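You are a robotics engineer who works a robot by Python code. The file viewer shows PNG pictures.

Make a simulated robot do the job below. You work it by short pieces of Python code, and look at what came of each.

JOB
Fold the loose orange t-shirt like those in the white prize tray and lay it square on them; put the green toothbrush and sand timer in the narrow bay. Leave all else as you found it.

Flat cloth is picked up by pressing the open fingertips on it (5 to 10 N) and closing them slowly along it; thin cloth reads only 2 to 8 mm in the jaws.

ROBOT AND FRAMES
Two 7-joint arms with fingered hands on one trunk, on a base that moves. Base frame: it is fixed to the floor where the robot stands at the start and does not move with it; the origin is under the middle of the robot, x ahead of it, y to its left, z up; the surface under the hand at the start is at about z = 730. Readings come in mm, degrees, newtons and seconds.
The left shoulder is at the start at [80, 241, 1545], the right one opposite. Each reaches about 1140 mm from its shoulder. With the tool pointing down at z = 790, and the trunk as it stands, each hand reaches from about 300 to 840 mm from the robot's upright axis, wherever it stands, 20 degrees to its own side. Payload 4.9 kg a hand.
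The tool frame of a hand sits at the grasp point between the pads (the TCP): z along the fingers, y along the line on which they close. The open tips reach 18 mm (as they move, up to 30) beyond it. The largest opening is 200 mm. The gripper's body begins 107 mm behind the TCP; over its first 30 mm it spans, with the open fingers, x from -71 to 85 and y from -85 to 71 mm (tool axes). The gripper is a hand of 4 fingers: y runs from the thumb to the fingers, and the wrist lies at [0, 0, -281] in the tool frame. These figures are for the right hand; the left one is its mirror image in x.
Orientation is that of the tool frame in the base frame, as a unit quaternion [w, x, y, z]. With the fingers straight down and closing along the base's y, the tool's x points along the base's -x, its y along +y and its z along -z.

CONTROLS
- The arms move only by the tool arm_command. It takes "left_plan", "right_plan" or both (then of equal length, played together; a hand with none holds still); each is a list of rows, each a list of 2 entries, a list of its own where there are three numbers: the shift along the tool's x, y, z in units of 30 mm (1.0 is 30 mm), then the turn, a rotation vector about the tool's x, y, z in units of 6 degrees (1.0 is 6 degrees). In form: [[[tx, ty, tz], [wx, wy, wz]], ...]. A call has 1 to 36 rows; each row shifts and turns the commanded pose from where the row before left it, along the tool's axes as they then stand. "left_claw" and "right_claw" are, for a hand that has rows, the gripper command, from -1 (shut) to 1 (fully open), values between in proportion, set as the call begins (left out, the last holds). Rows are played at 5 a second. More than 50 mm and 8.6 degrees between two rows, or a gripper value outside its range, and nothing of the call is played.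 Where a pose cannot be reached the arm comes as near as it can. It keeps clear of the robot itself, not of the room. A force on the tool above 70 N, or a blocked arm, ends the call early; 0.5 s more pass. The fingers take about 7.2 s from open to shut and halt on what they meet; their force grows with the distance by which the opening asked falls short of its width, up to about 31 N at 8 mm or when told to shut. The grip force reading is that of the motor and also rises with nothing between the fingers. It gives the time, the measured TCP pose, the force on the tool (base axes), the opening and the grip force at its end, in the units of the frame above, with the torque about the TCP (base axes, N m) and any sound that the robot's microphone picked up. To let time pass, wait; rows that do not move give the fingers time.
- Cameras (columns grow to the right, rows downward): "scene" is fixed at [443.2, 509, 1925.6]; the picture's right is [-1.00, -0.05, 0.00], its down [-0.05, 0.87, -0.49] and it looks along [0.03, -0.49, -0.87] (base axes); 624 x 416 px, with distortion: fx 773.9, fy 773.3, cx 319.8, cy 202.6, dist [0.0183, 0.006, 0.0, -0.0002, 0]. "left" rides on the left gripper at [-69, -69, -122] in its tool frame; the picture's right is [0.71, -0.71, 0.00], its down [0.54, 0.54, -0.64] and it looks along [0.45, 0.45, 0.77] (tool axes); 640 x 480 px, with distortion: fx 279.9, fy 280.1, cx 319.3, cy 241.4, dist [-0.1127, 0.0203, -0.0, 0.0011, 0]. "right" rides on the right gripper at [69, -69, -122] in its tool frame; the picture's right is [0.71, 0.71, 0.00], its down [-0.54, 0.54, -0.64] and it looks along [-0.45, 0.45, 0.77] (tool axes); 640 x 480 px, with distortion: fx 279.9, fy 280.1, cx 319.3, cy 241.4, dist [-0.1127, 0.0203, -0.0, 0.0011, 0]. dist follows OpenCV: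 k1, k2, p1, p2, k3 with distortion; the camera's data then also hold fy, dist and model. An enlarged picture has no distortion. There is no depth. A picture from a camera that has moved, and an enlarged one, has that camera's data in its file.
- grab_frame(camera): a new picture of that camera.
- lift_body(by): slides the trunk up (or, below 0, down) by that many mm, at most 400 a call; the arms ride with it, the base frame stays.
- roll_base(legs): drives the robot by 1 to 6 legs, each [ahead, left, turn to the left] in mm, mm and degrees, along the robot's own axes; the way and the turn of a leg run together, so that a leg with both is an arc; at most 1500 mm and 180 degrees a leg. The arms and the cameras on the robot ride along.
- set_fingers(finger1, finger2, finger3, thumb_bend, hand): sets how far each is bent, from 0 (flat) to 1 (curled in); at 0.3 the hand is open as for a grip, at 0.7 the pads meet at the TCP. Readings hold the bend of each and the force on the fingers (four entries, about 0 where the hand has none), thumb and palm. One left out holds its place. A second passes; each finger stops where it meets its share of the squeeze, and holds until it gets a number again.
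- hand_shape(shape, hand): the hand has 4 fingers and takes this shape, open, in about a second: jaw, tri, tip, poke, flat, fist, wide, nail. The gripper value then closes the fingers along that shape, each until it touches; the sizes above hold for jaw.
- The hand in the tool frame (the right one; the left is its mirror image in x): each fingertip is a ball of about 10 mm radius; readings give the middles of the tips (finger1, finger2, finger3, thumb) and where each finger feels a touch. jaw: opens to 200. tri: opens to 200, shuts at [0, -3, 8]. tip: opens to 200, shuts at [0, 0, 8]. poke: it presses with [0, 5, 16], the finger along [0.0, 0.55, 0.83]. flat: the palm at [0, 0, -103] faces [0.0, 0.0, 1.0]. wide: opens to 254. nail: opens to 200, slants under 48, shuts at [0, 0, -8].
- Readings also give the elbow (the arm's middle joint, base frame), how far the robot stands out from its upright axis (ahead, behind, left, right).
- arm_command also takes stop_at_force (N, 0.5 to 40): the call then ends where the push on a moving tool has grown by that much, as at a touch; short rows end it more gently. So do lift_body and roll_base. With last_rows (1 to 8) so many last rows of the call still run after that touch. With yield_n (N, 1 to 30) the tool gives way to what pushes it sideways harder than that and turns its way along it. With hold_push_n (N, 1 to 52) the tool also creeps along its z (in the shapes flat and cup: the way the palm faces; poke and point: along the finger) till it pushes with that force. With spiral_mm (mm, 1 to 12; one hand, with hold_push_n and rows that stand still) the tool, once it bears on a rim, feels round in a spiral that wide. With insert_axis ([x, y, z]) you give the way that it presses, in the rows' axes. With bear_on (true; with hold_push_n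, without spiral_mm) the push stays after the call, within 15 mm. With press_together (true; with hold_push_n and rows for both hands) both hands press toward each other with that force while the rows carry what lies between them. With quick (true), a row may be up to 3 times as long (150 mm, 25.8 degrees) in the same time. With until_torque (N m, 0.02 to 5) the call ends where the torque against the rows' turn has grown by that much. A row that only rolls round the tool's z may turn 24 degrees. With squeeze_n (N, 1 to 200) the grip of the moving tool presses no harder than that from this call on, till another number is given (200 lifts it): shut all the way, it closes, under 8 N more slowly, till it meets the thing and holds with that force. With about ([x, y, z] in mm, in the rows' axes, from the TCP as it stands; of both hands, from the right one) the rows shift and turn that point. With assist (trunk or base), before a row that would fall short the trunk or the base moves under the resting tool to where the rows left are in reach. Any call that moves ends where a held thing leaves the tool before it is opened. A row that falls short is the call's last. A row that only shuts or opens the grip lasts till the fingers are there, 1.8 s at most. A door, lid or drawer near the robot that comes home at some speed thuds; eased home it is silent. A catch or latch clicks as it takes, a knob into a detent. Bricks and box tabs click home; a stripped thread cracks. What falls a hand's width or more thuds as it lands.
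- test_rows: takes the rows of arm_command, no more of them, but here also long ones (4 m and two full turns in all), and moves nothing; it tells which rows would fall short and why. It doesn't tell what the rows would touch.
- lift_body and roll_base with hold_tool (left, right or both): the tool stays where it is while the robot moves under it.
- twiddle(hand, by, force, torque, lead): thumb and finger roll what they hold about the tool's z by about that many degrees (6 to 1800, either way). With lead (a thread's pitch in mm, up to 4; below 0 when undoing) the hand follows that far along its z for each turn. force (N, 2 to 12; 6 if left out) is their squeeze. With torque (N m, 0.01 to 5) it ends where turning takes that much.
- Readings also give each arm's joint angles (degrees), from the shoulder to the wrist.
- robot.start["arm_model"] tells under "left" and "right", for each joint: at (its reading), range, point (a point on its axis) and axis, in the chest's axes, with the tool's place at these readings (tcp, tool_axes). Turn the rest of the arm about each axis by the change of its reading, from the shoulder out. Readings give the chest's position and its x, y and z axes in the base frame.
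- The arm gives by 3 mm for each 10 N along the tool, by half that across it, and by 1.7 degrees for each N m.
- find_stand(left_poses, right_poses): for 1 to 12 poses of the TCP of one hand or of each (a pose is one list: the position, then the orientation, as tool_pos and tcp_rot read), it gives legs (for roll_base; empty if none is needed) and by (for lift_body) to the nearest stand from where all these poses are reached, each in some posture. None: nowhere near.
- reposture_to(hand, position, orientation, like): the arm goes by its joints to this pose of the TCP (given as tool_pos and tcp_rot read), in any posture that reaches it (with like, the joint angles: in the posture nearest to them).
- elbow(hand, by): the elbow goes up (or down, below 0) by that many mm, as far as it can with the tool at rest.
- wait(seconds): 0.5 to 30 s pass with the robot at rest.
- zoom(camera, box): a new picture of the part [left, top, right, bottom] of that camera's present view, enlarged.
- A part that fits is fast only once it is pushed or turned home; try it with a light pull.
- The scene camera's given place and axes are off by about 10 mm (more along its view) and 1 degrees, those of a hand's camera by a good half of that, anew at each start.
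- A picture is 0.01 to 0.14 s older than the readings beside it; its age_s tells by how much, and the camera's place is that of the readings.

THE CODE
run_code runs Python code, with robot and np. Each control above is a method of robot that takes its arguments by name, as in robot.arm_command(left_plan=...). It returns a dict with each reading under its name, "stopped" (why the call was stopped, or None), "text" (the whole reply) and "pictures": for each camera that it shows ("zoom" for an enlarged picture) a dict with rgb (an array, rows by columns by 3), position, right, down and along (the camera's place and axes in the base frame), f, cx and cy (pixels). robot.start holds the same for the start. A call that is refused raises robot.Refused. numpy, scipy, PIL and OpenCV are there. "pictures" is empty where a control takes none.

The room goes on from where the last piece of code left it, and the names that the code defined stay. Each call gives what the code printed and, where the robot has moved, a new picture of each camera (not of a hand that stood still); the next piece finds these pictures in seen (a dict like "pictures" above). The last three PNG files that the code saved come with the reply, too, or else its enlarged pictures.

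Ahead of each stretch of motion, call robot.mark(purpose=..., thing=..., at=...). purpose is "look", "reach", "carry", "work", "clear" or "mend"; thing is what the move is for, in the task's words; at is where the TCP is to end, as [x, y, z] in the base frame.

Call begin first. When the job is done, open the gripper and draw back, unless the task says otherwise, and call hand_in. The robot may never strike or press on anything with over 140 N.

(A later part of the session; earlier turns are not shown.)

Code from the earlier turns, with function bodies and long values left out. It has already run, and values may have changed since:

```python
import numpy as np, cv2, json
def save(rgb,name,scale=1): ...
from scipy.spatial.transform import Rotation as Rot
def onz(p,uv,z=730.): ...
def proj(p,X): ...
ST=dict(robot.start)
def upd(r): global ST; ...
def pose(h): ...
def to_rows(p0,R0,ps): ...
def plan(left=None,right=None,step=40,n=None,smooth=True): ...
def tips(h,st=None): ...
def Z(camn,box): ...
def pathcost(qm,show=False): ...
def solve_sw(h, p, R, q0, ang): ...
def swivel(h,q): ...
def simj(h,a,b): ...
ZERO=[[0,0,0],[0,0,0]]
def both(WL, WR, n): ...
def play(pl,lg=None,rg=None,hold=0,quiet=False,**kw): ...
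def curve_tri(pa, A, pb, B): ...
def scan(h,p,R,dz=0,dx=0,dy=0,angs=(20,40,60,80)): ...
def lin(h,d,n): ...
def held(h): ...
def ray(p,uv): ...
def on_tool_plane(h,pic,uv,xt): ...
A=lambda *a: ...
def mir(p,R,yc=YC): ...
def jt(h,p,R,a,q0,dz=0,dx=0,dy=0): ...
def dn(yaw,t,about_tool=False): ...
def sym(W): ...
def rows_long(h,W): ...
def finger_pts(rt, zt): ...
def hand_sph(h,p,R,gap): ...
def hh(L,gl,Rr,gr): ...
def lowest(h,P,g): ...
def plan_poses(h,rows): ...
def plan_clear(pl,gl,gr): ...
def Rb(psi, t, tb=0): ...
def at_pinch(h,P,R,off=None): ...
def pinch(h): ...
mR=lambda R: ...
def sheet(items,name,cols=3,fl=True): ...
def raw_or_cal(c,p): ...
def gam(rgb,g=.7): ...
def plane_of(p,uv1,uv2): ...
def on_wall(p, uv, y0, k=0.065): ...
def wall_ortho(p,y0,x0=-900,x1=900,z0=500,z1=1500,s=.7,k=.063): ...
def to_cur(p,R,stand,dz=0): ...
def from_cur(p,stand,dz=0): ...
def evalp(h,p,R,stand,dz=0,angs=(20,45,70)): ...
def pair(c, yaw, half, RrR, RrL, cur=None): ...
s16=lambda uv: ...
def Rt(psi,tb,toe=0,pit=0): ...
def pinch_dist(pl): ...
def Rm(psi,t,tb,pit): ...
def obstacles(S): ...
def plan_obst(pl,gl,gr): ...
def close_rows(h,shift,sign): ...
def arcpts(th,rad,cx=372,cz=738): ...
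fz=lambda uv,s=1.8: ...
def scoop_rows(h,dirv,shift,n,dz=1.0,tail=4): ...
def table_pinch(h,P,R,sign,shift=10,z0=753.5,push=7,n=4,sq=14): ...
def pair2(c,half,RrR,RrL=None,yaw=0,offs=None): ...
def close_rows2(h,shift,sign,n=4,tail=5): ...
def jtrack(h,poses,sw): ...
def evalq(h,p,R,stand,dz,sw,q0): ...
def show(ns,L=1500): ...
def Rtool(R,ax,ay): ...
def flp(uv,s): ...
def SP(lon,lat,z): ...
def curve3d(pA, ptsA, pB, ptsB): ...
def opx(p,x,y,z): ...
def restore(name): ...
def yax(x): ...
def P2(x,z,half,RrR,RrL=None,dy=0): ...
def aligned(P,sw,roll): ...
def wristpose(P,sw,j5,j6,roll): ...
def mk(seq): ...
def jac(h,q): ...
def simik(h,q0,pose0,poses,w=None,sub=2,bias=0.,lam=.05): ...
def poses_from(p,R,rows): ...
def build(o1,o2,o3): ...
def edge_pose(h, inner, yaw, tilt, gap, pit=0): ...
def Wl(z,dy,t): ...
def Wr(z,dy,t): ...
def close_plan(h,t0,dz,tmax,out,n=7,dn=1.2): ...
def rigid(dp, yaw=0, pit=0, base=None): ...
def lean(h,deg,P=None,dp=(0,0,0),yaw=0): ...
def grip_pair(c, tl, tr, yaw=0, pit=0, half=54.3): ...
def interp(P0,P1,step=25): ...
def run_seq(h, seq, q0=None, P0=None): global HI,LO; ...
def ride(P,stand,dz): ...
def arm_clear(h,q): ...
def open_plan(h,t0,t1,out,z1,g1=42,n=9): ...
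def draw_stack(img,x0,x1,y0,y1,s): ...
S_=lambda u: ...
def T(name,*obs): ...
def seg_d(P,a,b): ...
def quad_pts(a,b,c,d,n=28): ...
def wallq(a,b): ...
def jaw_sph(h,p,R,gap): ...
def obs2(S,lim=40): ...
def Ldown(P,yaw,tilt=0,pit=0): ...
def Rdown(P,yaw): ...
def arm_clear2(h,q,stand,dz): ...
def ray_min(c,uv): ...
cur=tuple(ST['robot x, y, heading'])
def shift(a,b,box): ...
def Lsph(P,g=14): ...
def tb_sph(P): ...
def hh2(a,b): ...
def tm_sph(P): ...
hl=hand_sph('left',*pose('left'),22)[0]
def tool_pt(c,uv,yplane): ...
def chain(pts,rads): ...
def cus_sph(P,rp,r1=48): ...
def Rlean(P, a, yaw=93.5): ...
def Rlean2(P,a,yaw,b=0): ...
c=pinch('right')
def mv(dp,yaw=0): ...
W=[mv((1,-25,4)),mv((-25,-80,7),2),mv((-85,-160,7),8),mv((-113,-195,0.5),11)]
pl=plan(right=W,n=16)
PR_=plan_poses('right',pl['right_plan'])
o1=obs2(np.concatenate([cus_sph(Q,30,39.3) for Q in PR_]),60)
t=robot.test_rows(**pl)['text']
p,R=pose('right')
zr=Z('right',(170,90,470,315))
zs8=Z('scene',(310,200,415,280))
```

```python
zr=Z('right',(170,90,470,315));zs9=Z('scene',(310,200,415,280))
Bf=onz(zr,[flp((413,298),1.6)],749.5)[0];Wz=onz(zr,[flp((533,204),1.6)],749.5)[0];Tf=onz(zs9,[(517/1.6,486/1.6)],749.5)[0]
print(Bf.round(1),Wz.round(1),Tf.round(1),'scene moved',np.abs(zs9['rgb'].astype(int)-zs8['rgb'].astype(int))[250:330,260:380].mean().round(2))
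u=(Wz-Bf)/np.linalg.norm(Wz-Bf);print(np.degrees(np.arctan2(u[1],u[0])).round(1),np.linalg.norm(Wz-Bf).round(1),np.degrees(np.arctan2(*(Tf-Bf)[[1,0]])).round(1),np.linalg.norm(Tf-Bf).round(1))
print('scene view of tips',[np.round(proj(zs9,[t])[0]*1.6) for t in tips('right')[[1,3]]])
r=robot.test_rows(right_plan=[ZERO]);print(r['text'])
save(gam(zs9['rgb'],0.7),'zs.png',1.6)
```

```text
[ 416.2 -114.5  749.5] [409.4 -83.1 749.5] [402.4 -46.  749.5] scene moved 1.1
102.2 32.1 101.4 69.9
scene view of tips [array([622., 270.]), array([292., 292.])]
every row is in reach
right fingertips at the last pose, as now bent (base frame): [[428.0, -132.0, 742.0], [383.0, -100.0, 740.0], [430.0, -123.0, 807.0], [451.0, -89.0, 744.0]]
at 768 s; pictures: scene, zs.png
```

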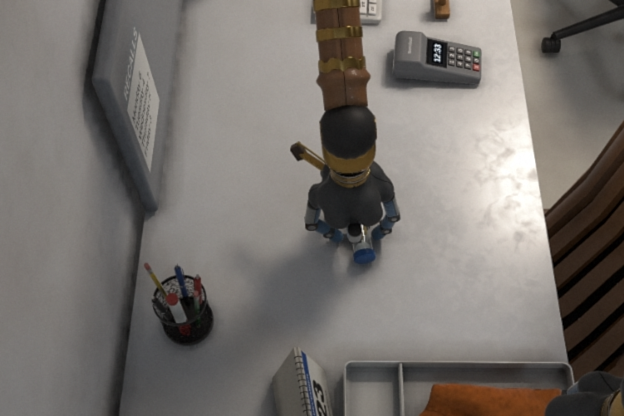

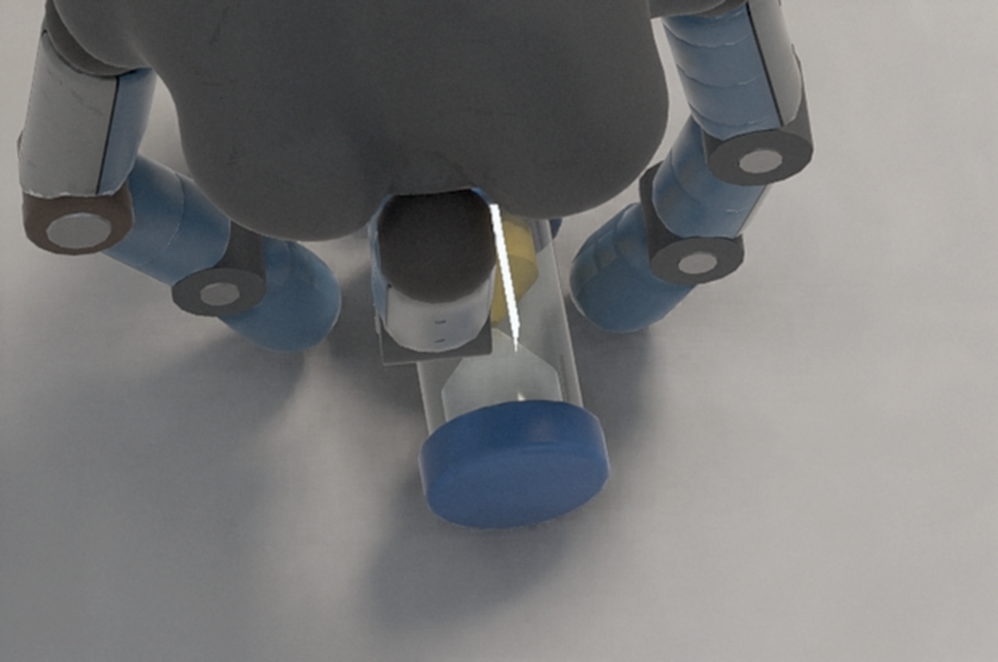

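```python
B_=np.array([416.2,-114.5,749.5]);U=np.array([np.cos(np.radians(102)),np.sin(np.radians(102)),0]);V=np.array([U[1],-U[0],0])
def tm_clear(S,B=B_,U=U):
    d=S[:,:3]-B;u_=d@U;rad=np.linalg.norm(d-u_[:,None]*U,axis=1);o=[]
    for u0,u1,r0 in((0,13,18.5),(13,51,16.5),(51,64,18.5)):
        du=np.maximum(np.maximum(u0-u_,u_-u1),0);dr=np.maximum(rad-r0,0);o.append(np.hypot(du,dr)-S[:,3])
    o=np.min(o,axis=0);return round(o.min(),1),int(o.argmin())
def Rl3(P,a,yaw): return at_pinch('right',P,Rlean((0,0,0),a,yaw)[1],off=(0,0,11))
def PU(u_,z,v=0): P=B_+U*u_+V*v;P[2]=z;return P
W=[Rl3(PU(18,750,2),6,100),Rl3(PU(20,756,0),22,101),Rl3(PU(26,758,0),38,102),Rl3(PU(36,755,0),48,102),Rl3(PU(42,748.5,0),50,102)]
pl=plan(right=W,n=14);PR_=plan_poses('right',pl['right_plan'])
print([tm_clear(cus_sph(Q,40,39.3)) for Q in PR_])
print(obs2(np.concatenate([cus_sph(Q,40,39.3) for Q in PR_[1:]]),60),min(hh2(hl,cus_sph(Q,40)) for Q in PR_))
print(robot.test_rows(**pl)['text'].split('\n')[0])
for x in run_seq('right',[(P,cur,0) for P in W]): print(x)
```

```text
[(np.float64(4.7), 14), (np.float64(7.9), 14), (np.float64(10.4), 14), (np.float64(10.4), 46), (np.float64(9.1), 46), (np.float64(7.3), 46), (np.float64(6.1), 46), (np.float64(5.4), 46), (np.float64(5.3), 46), (np.float64(6.2), 46), (np.float64(7.9), 57), (np.float64(6.5), 58), (np.float64(6.0), 59), (np.float64(3.9), 46)]
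{'table': np.float64(7.4)} 139.0
every row is in reach
{'q': [43, 60, -137, 95, 48, -60, -83], 'm': 10, 'err': 0.0, 'el': [472, -381, 1308], 'wall': 999, 'j6': 52}
{'q': [30, 58, -133, 88, 55, -75, -82], 'm': 11, 'err': 0.0, 'el': [470, -294, 1297], 'wall': 999, 'j6': 63}
{'q': [16, 54, -129, 74, 62, -87, -84], 'm': 15, 'err': 0.0, 'el': [437, -209, 1274], 'wall': 999, 'j6': 78}
{'q': [5, 50, -125, 60, 66, -93, -88], 'm': 19, 'err': 0.0, 'el': [392, -153, 1252], 'wall': 643, 'j6': 89}
{'q': [1, 49, -123, 54, 67, -93, -90], 'm': 22, 'err': 0.0, 'el': [376, -135, 1247], 'wall': 624, 'j6': 93}
at 768 s; pictures: scene
```

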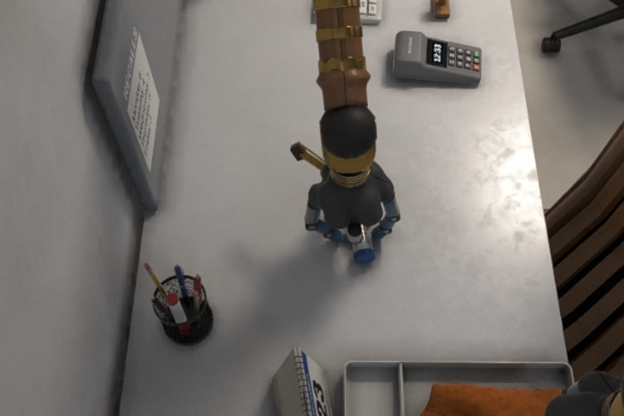

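```python
robot.mark(purpose='mend',thing='fallen sand timer',at=W[-1][0].round().tolist())
play(pl);print(ST['right_bend'],ST['right_fingertips'],ST['right_finger forces'])
tp=tips('right');print([(round((t-B_)@U,1),round((t-B_)@V,1),round(t[2],1)) for t in tp])
zr=Z('right',(170,90,470,315));save(gam(np.rot90(zr['rgb'],2),0.7),'zr.png',1.6)
zs8=Z('scene',(300,200,430,300));save(gam(zs8['rgb'],0.7),'zs.png',1.6)
```

```text
left p [158.3 310.3 993.6] z [ 0. -0. -1.] y [ 0.14 -0.99  0.  ] F [0.3, 0.0, -0.1] gap 22.4 grip 0.0 J [71.7, 74.9, -127.3, 130.0, 52.8, -73.5, -41.0] elb [-162.0, 535.0, 1416.0]
right p [406.2 -65.2 754. ] z [ 0.17 -0.75 -0.64] y [-0.98 -0.21 -0.  ] F [-0.9, -1.0, 2.0] gap 42.9 grip 0.0 J [0.6, 48.7, -122.1, 51.5, 66.4, -93.7, -90.3] elb [375.0, -134.0, 1245.0]
t 771.5 stopped None chest [-74.5, -134.0, 1556.8]
  > right joints allow a turn about the tool's z of: [280.0, -80.0]
[0.58, 0.56, 1.0, 0.57] [[39.3, 0.5, 8.2], [0.1, 44.6, 8.0], [25.8, -0.2, -57.0], [0.2, -42.6, 7.9]] [0.0, 0.0, 0.0, 0.0, 0.0, 0.0]
[(np.float64(18.8), np.float64(0.0), np.float64(778.9)), (np.float64(43.9), np.float64(-44.1), np.float64(748.8)), (np.float64(77.5), np.float64(0.4), np.float64(810.3)), (np.float64(44.3), np.float64(43.1), np.float64(749.2))]
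at 771 s; pictures: scene, right, zr.png, zs.png
```

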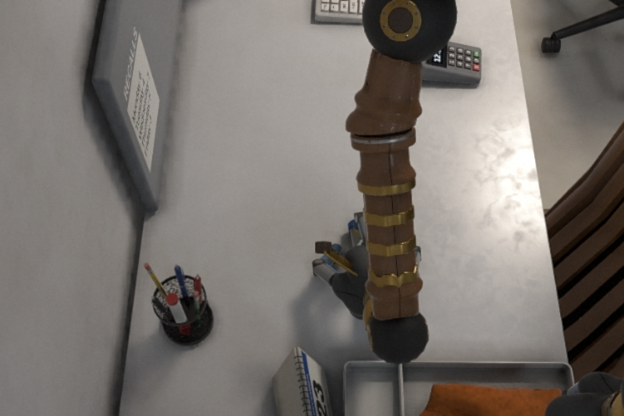

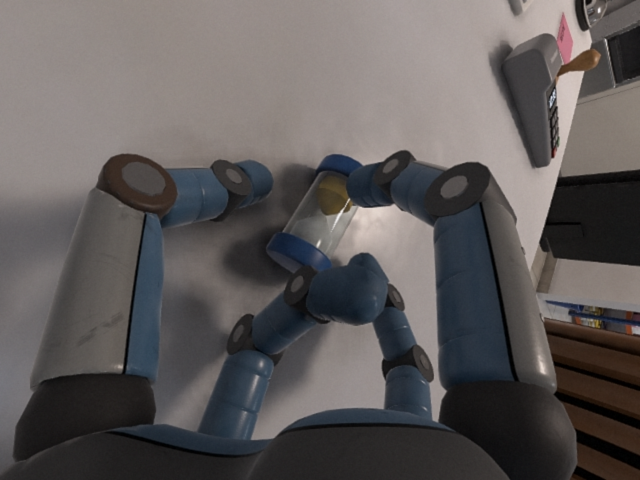

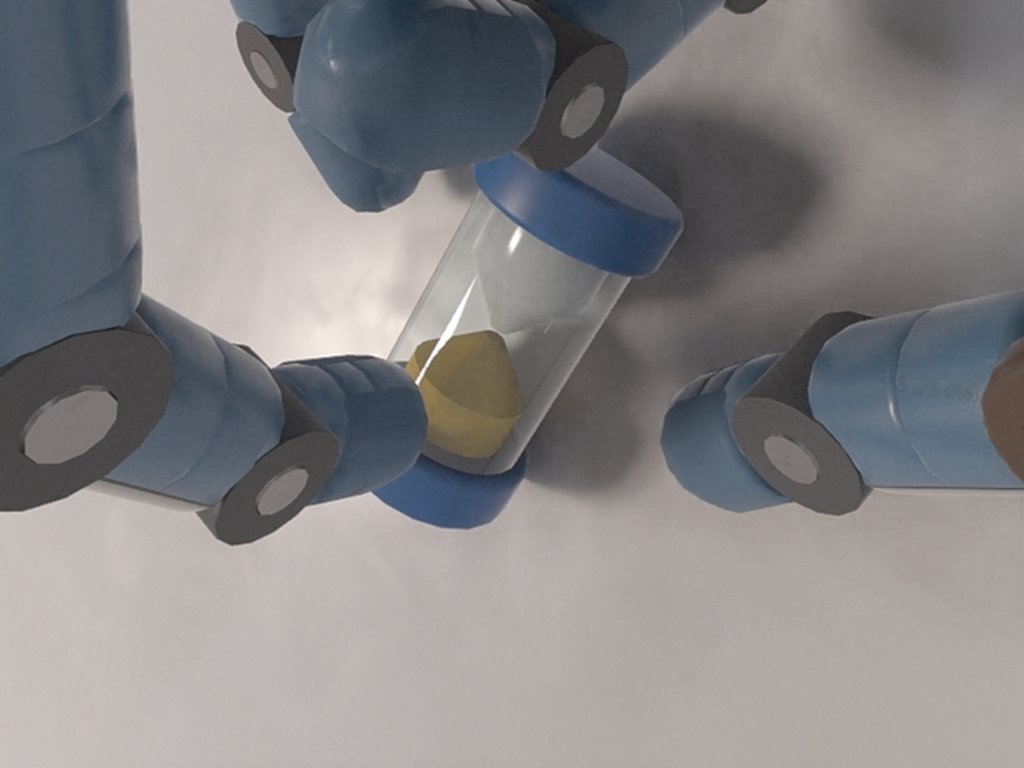

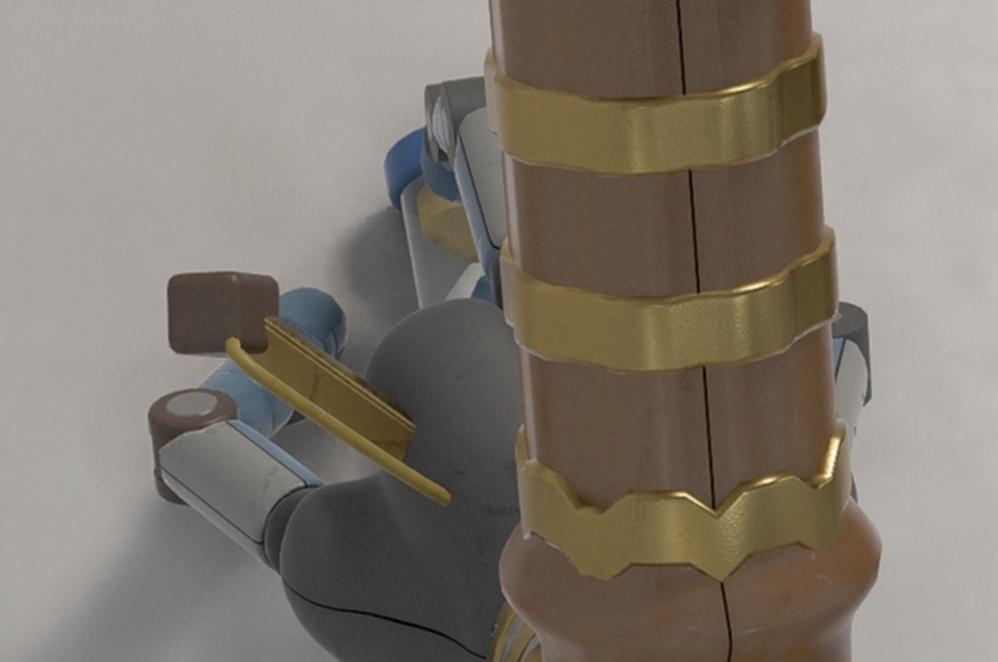

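```python
Q=onz(zr,[flp(u_,1.6) for u_ in((475,205),(628,280),(400,345),(545,420),(478,170),(675,245))],749.5)
print([(round((t-B_)@U,1),round((t-B_)@V,1)) for t in Q])
r=upd(robot.set_fingers(finger2=0.7,thumb_bend=0.65,hand='right'));print(ST['right_bend'],ST['right_fingertips'],ST['right_finger forces'])
r=upd(robot.wait(seconds=1.2));print(ST['right_bend'],ST['right_fingertips'],ST['right_finger forces'],ST['right_grip_force'],ST['right_ft_force'])
tp=tips('right');print([(round((t-B_)@U,1),round((t-B_)@V,1),round(t[2],1)) for t in tp])
zr=Z('right',(170,90,470,315));save(gam(np.rot90(zr['rgb'],2),0.7),'zr.png',1.6)
```

```text
[(np.float64(49.4), np.float64(-17.4)), (np.float64(55.2), np.float64(16.4)), (np.float64(16.5), np.float64(-17.8)), (np.float64(25.1), np.float64(16.5)), (np.float64(55.2), np.float64(-20.4)), (np.float64(64.8), np.float64(20.3))]
[0.58, 0.6, 1.0, 0.65] [[39.3, 0.5, 8.2], [-0.1, 32.6, 11.2], [25.8, -0.2, -57.0], [-0.4, -21.8, 8.8]] [0.0, 0.1, 0.0, 0.0, 0.0, 0.0]
[0.58, 0.61, 1.0, 0.65] [[39.3, 0.5, 8.2], [-0.7, 26.5, 14.0], [25.8, -0.2, -57.0], [0.3, -21.0, 7.4]] [0.0, 2.4, 0.0, 0.0, 2.5, 0.1] 1.8 [-0.6, -1.4, 2.8]
[(np.float64(19.4), np.float64(-0.2), np.float64(778.6)), (np.float64(40.4), np.float64(-26.2), np.float64(744.1)), (np.float64(78.1), np.float64(0.1), np.float64(810.0)), (np.float64(45.1), np.float64(21.2), np.float64(749.3))]
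at 774 s; pictures: scene, right, zr.png
```

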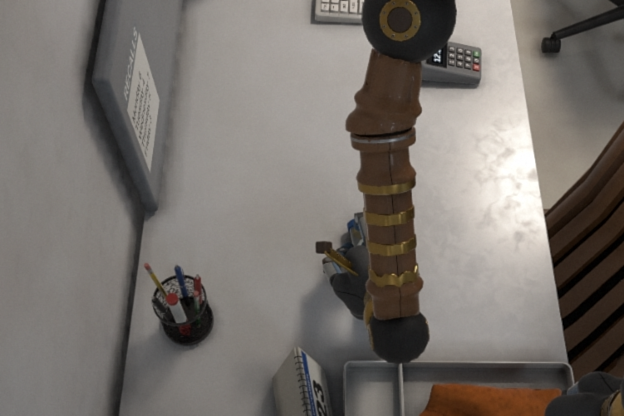

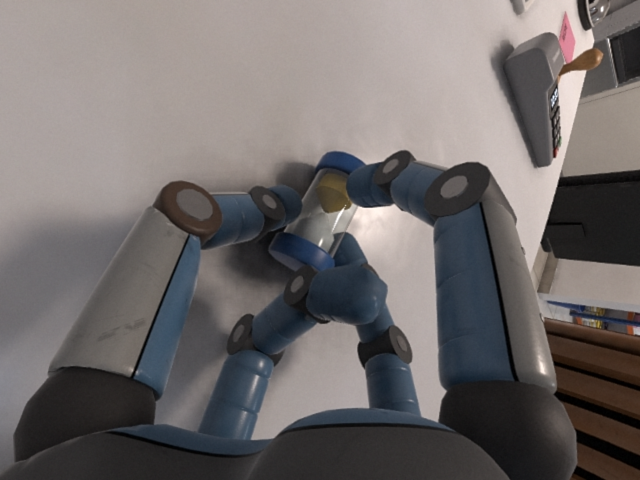

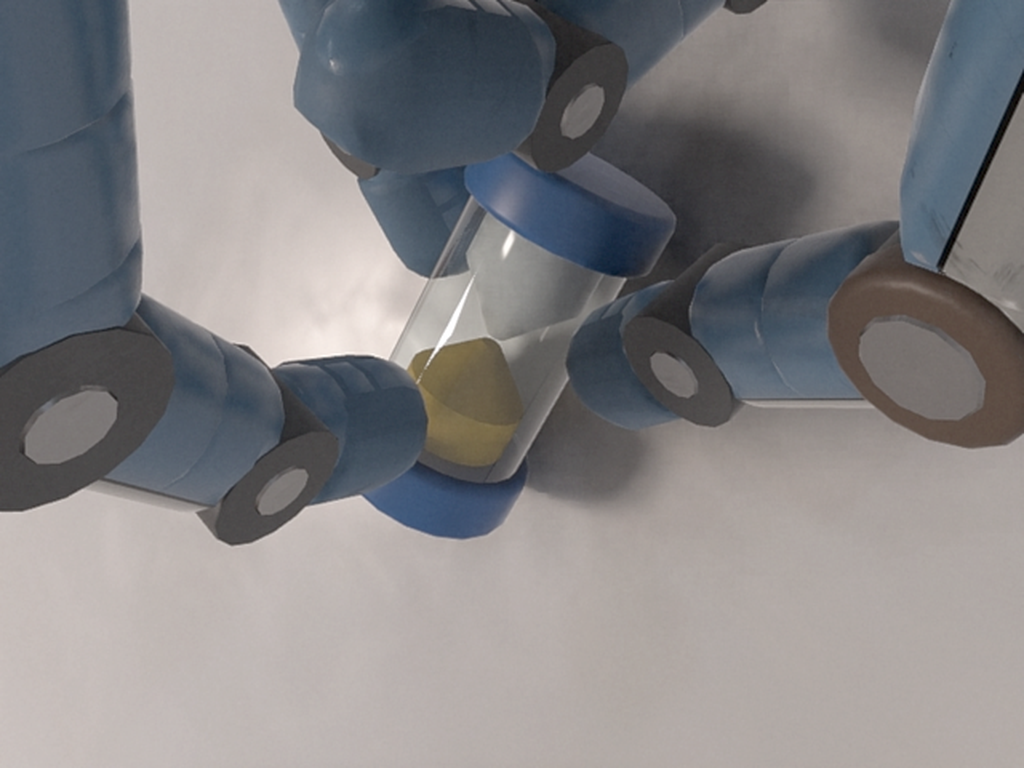

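```python
r=upd(robot.wait(seconds=0.8));print(ST['right_bend'],ST['right_fingertips'],ST['right_finger forces'],ST['right_grip_force'],ST['right_ft_force'])
```

```text
[0.58, 0.61, 1.0, 0.65] [[39.3, 0.5, 8.2], [-0.7, 26.5, 14.0], [25.8, -0.2, -57.0], [0.2, -20.4, 5.8]] [0.0, 2.7, 0.1, 0.0, 2.6, 0.0] 2.6 [-0.6, -1.6, 2.7]
at 775 s; pictures: scene
```

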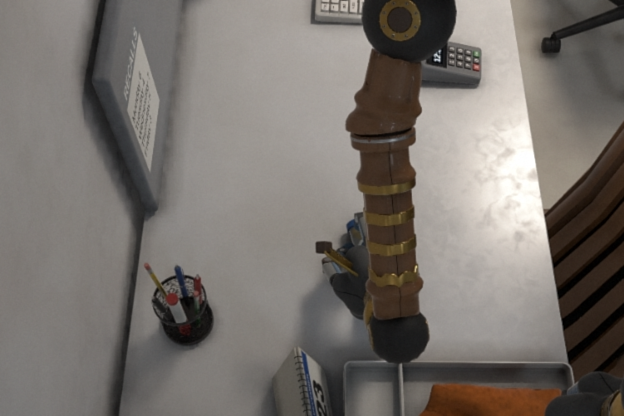

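```python
r=upd(robot.set_fingers(finger2=0.7,thumb_bend=0.68,hand='right'));print(ST['right_bend'],ST['right_fingertips'],ST['right_finger forces'],ST['right_grip_force'],ST['right_ft_force'])
tp=tips('right');print([(round((t-B_)@U,1),round((t-B_)@V,1),round(t[2],1)) for t in tp])
zr=Z('right',(170,90,470,315));save(gam(np.rot90(zr['rgb'],2),0.7),'zr.png',1.6)
```

```text
[0.58, 0.61, 1.0, 0.7] [[39.3, 0.5, 8.2], [0.5, 27.6, 14.0], [25.8, -0.2, -57.0], [0.0, -19.5, 12.1]] [0.0, 6.3, 0.0, 0.0, 6.9, 0.1] 6.6 [-0.3, -1.4, 3.4]
[(np.float64(19.5), np.float64(-0.2), np.float64(778.8)), (np.float64(39.8), np.float64(-27.3), np.float64(745.2)), (np.float64(78.1), np.float64(0.0), np.float64(810.3)), (np.float64(41.8), np.float64(19.8), np.float64(746.2))]
at 776 s; pictures: scene, zr.png
```

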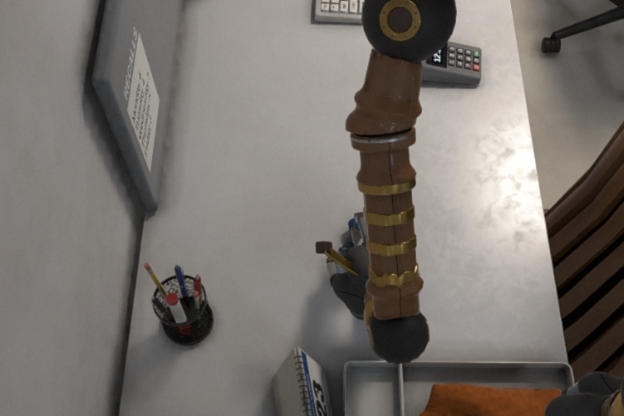

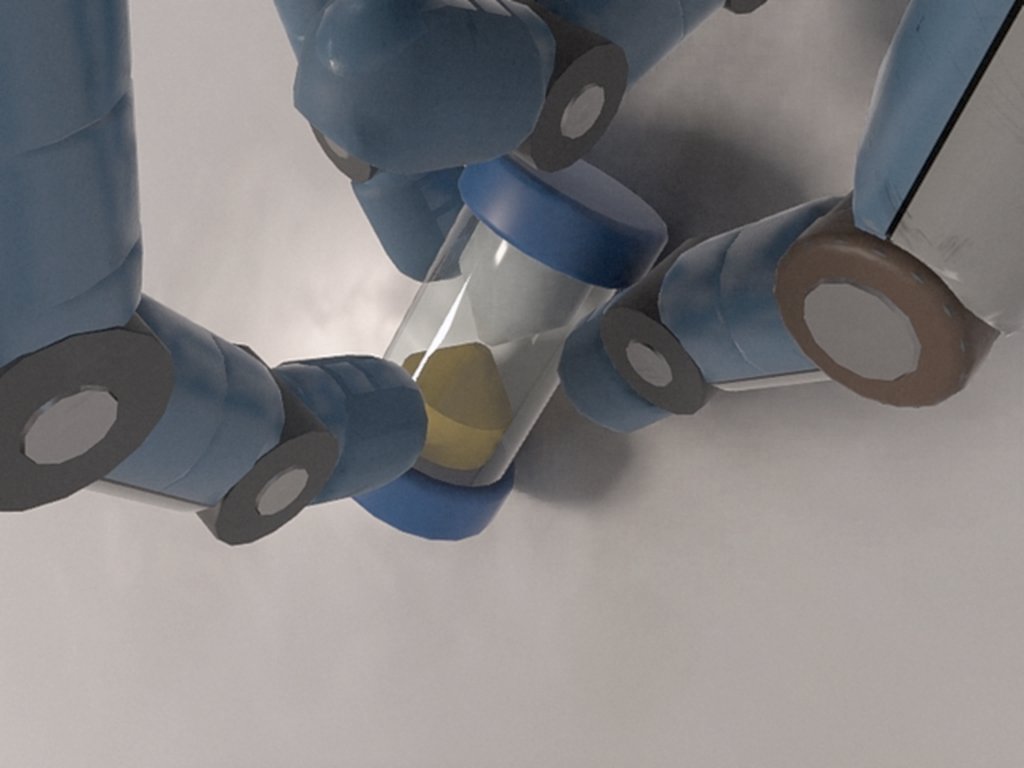

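```python
pG,RG=pose('right')
Q=onz(zr,[flp(u_,1.6) for u_ in((465,210),(612,290),(390,350),(530,430),(460,180),(660,255),(440,540))],749.5)
print([(round((t-B_)@U,1),round((t-B_)@V,1)) for t in Q])
Bt=RG.inv().apply(B_+V*(-3.5)-U*0.5-pG);Ut=RG.inv().apply(U);print('timer in tool',Bt.round(1),Ut.round(3))
def at_base(Bw,a,yaw):
    R=Rlean((0,0,0),a,yaw)[1];return np.array(Bw,float)-R.apply(Bt),R
def tm2(P): return np.array([[*(P[0]+P[1].apply(Bt+Ut*s_+18.5*(np.cos(k)*e1+np.sin(k)*e2))),0] for s_ in(0,20,40,64) for k in np.linspace(0,6.28,12)])
e1=np.cross(Ut,[0,1,0]);e1/=np.linalg.norm(e1);e2=np.cross(Ut,e1)
for t_ in(32,36,40):
    for y in(200,208,216):
        P=at_base((379.5,y,737+18.5*np.sin(np.radians(40-t_))),-t_,93)
        print(t_,y,P[1].apply(Ut).round(2),obs2(cus_sph(P,26,39.3),30),obs2(cus_sph(P,38,39.3),30))
```

```text
[(np.float64(48.2), np.float64(-18.8)), (np.float64(52.9), np.float64(14.8)), (np.float64(15.0), np.float64(-19.2)), (np.float64(22.5), np.float64(15.1)), (np.float64(52.3), np.float64(-22.9)), (np.float64(62.7), np.float64(18.9)), (np.float64(-8.1), np.float64(10.8))]
timer in tool [29.6  4.  42.3] [-0.642 -0.005 -0.767]
32 200 [-0.    0.14  0.99] {'cal': 11, 'tray': 15, 'shirt': 22, 'table': np.float64(22.5)} {'cal': 7, 'tray': 15, 'shirt': 18, 'table': np.float64(22.5)}
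32 208 [-0.    0.14  0.99] {'cal': 10, 'tray': 18, 'shirt': 23, 'table': np.float64(22.5)} {'cal': 6, 'tray': 17, 'shirt': 17, 'table': np.float64(22.5)}
32 216 [-0.    0.14  0.99] {'cal': 8, 'tray': 20, 'shirt': 23, 'table': np.float64(22.5)} {'cal': 4, 'tray': 17, 'shirt': 16, 'table': np.float64(22.5)}
36 200 [0.   0.07 1.  ] {'cal': 11, 'tray': 9, 'shirt': 21, 'table': np.float64(19.3)} {'cal': 8, 'tray': 9, 'shirt': 17, 'table': np.float64(19.3)}
36 208 [0.   0.07 1.  ] {'cal': 10, 'tray': 12, 'shirt': 21, 'table': np.float64(19.3)} {'cal': 6, 'tray': 12, 'shirt': 17, 'table': np.float64(19.3)}
36 216 [0.   0.07 1.  ] {'cal': 8, 'tray': 15, 'shirt': 21, 'table': np.float64(19.3)} {'cal': 4, 'tray': 15, 'shirt': 16, 'table': np.float64(19.3)}
40 200 [ 0.01 -0.    1.  ] {'cal': 11, 'tray': 3, 'shirt': 21, 'table': np.float64(16.1)} {'cal': 8, 'tray': 3, 'shirt': 17, 'table': np.float64(16.1)}
40 208 [ 0.01 -0.    1.  ] {'cal': 10, 'tray': 6, 'shirt': 19, 'table': np.float64(16.1)} {'cal': 6, 'tray': 6, 'shirt': 15, 'table': np.float64(16.1)}
40 216 [ 0.01 -0.    1.  ] {'cal': 8, 'tray': 8, 'shirt': 18, 'table': np.float64(16.1)} {'cal': 4, 'tray': 8, 'shirt': 15, 'table': np.float64(16.1)}
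at 776 s; pictures: none, as the robot has not moved
```

```python
for yaw in(80,84,88):
    P=at_base((378,207,738),-37,yaw);print(yaw,obs2(cus_sph(P,26,39.3),30),obs2(cus_sph(P,36,39.3),30))
def at_p(Pw,a,yaw): return at_pinch('right',Pw,Rlean((0,0,0),a,yaw)[1],off=(0,4,13))
c=pG+RG.apply([0,4,13])
W=[at_p(c+A(0,0,10),50,102),at_p(c+A(-2,14,28),35,100),at_p(c+A(-8,50,48),0,94),at_p((392,20,800),-25,88),at_p((386,60,803),-37,85)]
pl=plan(right=W,n=24);PR_=plan_poses('right',pl['right_plan'])
print(len(PR_),obs2(np.concatenate([cus_sph(Q,26,39.3) for Q in PR_]),60),obs2(np.concatenate([tm2(Q) for Q in PR_[2:]]),60),min(hh2(hl,cus_sph(Q,30)) for Q in PR_))
t=robot.test_rows(**pl)['text'];print(t.split('\n')[0])
for x in run_seq('right',[(P,cur,0) for P in W+[at_base((378,207,770),-37,84),at_base((378,207,738),-37,84)]]): print(x)
```

```text
80 {'cal': 22, 'tray': 10, 'shirt': 15, 'table': np.float64(18.6)} {'cal': 20, 'tray': 10, 'shirt': 13, 'table': np.float64(18.6)}
84 {'cal': 19, 'tray': 10, 'shirt': 16, 'table': np.float64(18.6)} {'cal': 16, 'tray': 10, 'shirt': 13, 'table': np.float64(18.6)}
88 {'cal': 15, 'tray': 10, 'shirt': 17, 'table': np.float64(18.6)} {'cal': 12, 'tray': 10, 'shirt': 14, 'table': np.float64(18.6)}
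24 {'table': np.float64(15.7)} {'table': np.float64(17.3)} 136.0
every row is in reach
{'q': [2, 50, -122, 54, 67, -95, -89], 'm': 20, 'err': 0.0, 'el': [384, -135, 1253], 'wall': 624, 'j6': 95}
{'q': [17, 55, -124, 75, 63, -88, -82], 'm': 21, 'err': 0.0, 'el': [445, -209, 1282], 'wall': 642, 'j6': 88}
{'q': [43, 59, -129, 100, 47, -63, -76], 'm': 18, 'err': 0.0, 'el': [471, -375, 1305], 'wall': 999, 'j6': 63}
{'q': [60, 54, -134, 104, 31, -41, -74], 'm': 13, 'err': 0.0, 'el': [414, -468, 1272], 'wall': 999, 'j6': 41}
{'q': [67, 48, -135, 102, 22, -30, -73], 'm': 12, 'err': 0.0, 'el': [367, -485, 1237], 'wall': 965, 'j6': 30}
{'q': [46, 38, -115, 91, 23, -38, -73], 'm': 14, 'err': 0.0, 'el': [366, -356, 1195], 'wall': 844, 'j6': 32}
{'q': [45, 36, -115, 86, 23, -34, -74], 'm': 32, 'err': 0.0, 'el': [354, -348, 1186], 'wall': 835, 'j6': 34}
at 776 s; pictures: scene
```

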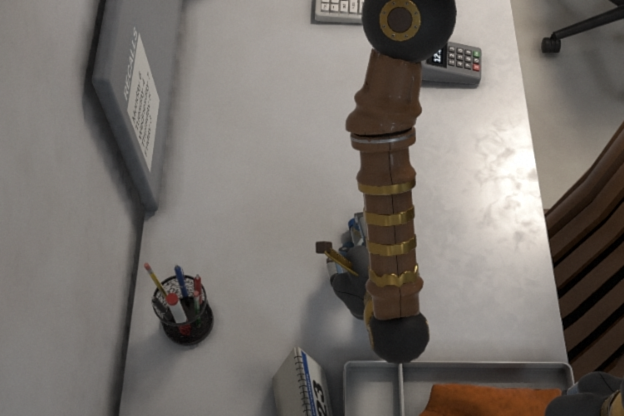

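```python
robot.mark(purpose='carry',thing='sand timer',at=at_base((378,207,738),-37,84)[0].round().tolist())
play(pl);print(ST['right_bend'],ST['right_fingertips'],ST['right_finger forces'])
zr2=Z('right',(170,90,470,315));save(gam(np.rot90(zr2['rgb'],2),0.7),'zr.png',1.6)
zs8=Z('scene',(315,275,440,375));save(gam(zs8['rgb'],0.7),'zs.png',1.6)
zl=Z('left',(240,240,380,345));save(gam(np.rot90(zl['rgb'],2),0.9),'zl.png',1.4)
```

```text
left p [158.5 309.9 993.6] z [ 0. -0. -1.] y [ 0.14 -0.99  0.  ] F [0.2, 0.0, 0.2] gap 22.4 grip 0.1 J [71.8, 75.0, -127.3, 129.9, 53.0, -73.3, -41.2] elb [-163.0, 535.0, 1416.0]
right p [389.3  51.6 813.7] z [ 0.05  0.6  -0.8 ] y [-1.    0.09 -0.  ] F [-0.7, -0.2, 0.3] gap 28.2 grip 7.2 J [66.0, 48.3, -135.8, 100.6, 23.8, -29.9, -73.6] elb [373.0, -483.0, 1237.0]
t 780.9 stopped None chest [-74.3, -136.4, 1556.5]
  > right joints allow a turn about the tool's z of: [290.0, -160.0]
[0.58, 0.6, 1.0, 0.69] [[39.3, 0.5, 8.2], [0.3, 27.7, 14.8], [25.8, -0.2, -57.0], [-0.1, -16.9, 11.2]] [0.0, 6.9, 0.1, 0.0, 7.1, 0.0]
at 781 s; pictures: scene, right, zr.png, zs.png, zl.png
```

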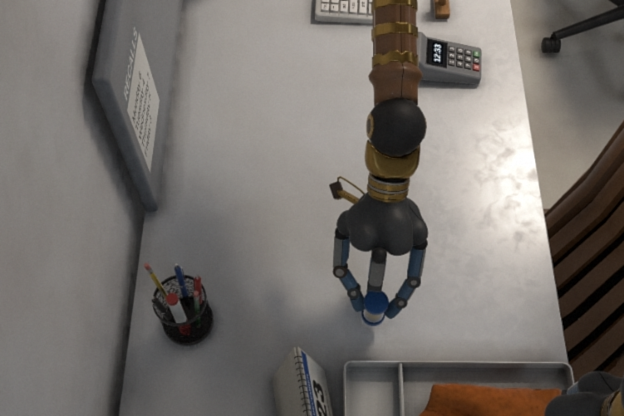

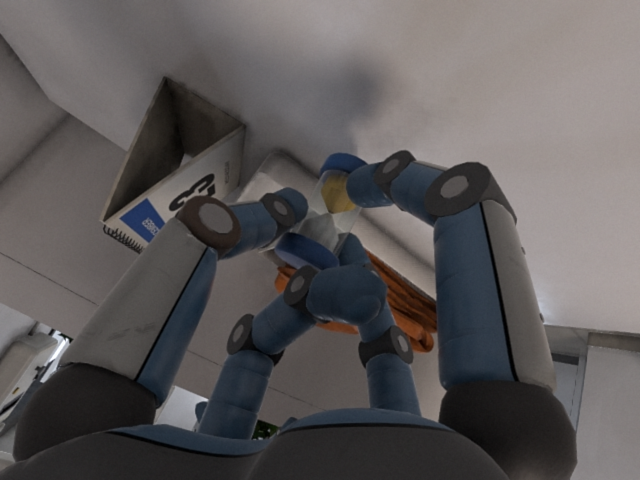

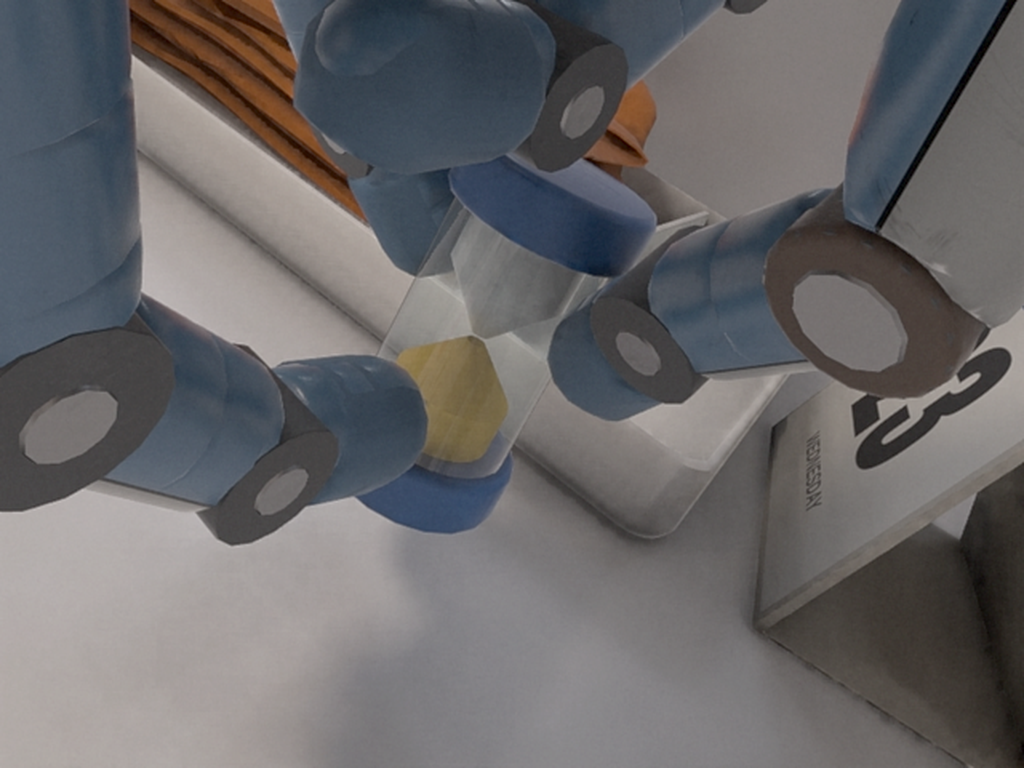

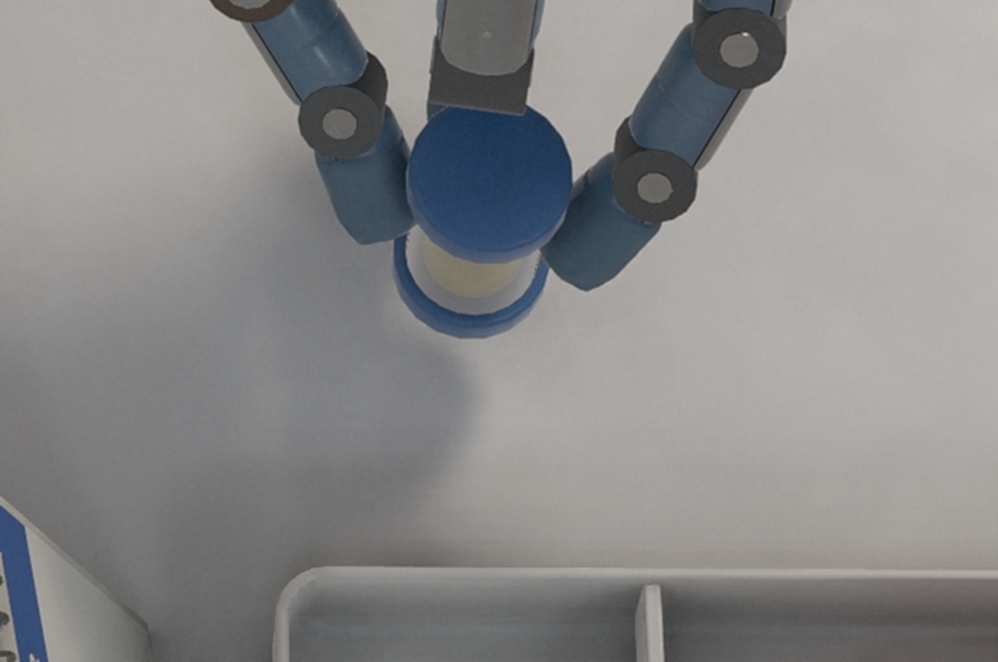

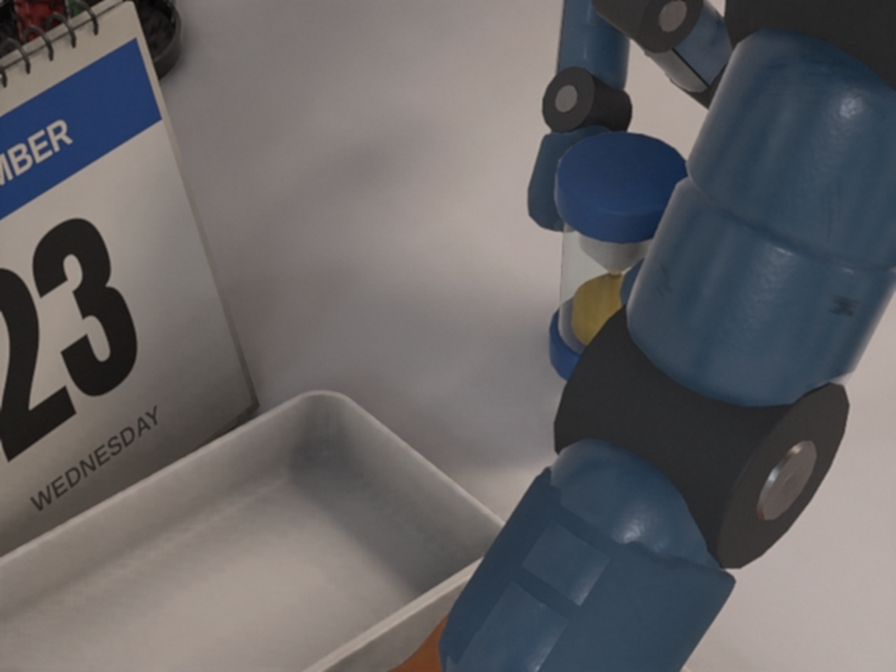

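```python
Top=T('top face',(zs8,(490/1.6,178/1.6)),(zl,flp((622,168),1.4)))
Wst=T('waist',(zr2,flp((473,337),1.6)),(zl,flp((617,274),1.4)))
p,R=pose('right');Bw=p+R.apply(Bt);Uw=R.apply(Ut);print('expected base',Bw.round(1),'waist',(Bw+32*Uw).round(1),'top',(Bw+64*Uw).round(1))
for z in(759,762,765): print(z,onz(zs8,[(471/1.6,262/1.6)],z).round(1))
print('scene ray of top at',onz(zs8,[(490/1.6,178/1.6)],826).round(1),tips('right').round(1).tolist())
print('tips in scene',[np.round(proj(zs8,[t])[0]*1.6) for t in tips('right')[[1,3]]])
```

```text
top face [384.9  58.9 824.5] [0.7 0.7]
waist [382.7  58.2 789.5] [1. 1.]
expected base [385.5  53.7 762.1] waist [385.8  55.3 794. ] top [386.1  56.9 826. ]
759 [[386.2  55.3 759. ]]
762 [[386.3  56.4 762. ]]
765 [[386.5  57.5 765. ]]
scene ray of top at [[385.3  60.1 826. ]] [[386.5, 25.3, 783.5], [362.5, 62.6, 801.7], [384.7, -3.1, 843.7], [406.7, 56.9, 804.8]]
tips in scene [array([582., 232.]), array([393., 194.])]
at 781 s; pictures: none, as the robot has not moved
```

```python
Bt=R.inv().apply(np.array([386,56,761.])-p);Ut=R.inv().apply(np.array([-1,3,63.5])/63.6)
W=[at_base((384,85,774),-37,85),at_base((380,150,778),-37.5,84),at_base((378,198,772),-38,84),at_base((378,206,748),-38,84)]
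Pend=at_base((378,206,735.5),-38,84)
pl=plan(right=W,n=12);PR_=plan_poses('right',pl['right_plan'])
o1=obs2(np.concatenate([cus_sph(Q,27,39.3) for Q in PR_]),40);o2=obs2(np.concatenate([tm2(Q) for Q in PR_]),40);print(o1,o2,obs2(cus_sph(Pend,27,39.3),30),min(hh2(hl,cus_sph(Q,30)) for Q in PR_))
t=robot.test_rows(**pl)['text'];print(t.split('\n')[0])
if t.startswith('every') and min(o1.values())>8 and min(o2.values())>8:
    r=play(pl,quiet=True);print(r['stopped'],ST['right_fingertips'],ST['right_finger forces'])
    if not r['stopped']:
        p,R=pose('right');r=upd(robot.arm_command(right_plan=to_rows(p,R,[(p+(Pend[0]-p)*f,R) for f in(.3,.55,.75,.9,1)]),stop_at_force=5))
        p,R=pose('right');print(r['stopped'],ST['right_ft_force'],ST['right_fingertips'],ST['right_finger forces'],'base',(p+R.apply(Bt)).round(1))
zr2=Z('right',(170,90,470,315));save(gam(np.rot90(zr2['rgb'],2),0.7),'zr.png',1.6)
zs8=Z('scene',(320,335,425,415));save(gam(zs8['rgb'],0.7),'zs.png',1.6)
zl=Z('left',(270,215,410,320));save(gam(np.rot90(zl['rgb'],2),0.9),'zl.png',1.4)
```

```text
{'cal': 23, 'tray': 18, 'shirt': 23, 'table': np.float64(29.1)} {'tray': 19, 'table': np.float64(16.4)} {'cal': 19, 'tray': 7, 'shirt': 14, 'table': np.float64(16.6)} 164.0
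every row is in reach
None [[39.3, 0.5, 8.2], [0.3, 27.7, 14.8], [25.8, -0.2, -57.0], [-0.1, -16.9, 11.2]] [0.0, 7.0, 0.0, 0.0, 6.9, 0.0]
None [1.2, -0.2, 5.2] [[37.1, 0.4, 6.8], [-0.2, 23.3, 13.9], [25.8, -0.2, -57.0], [0.3, -21.7, 10.1]] [3.7, 4.4, 0.0, 0.1, 4.6, 0.0] base [377.4 206.1 736.2]
at 785 s; pictures: scene, right, zr.png, zs.png, zl.png
```

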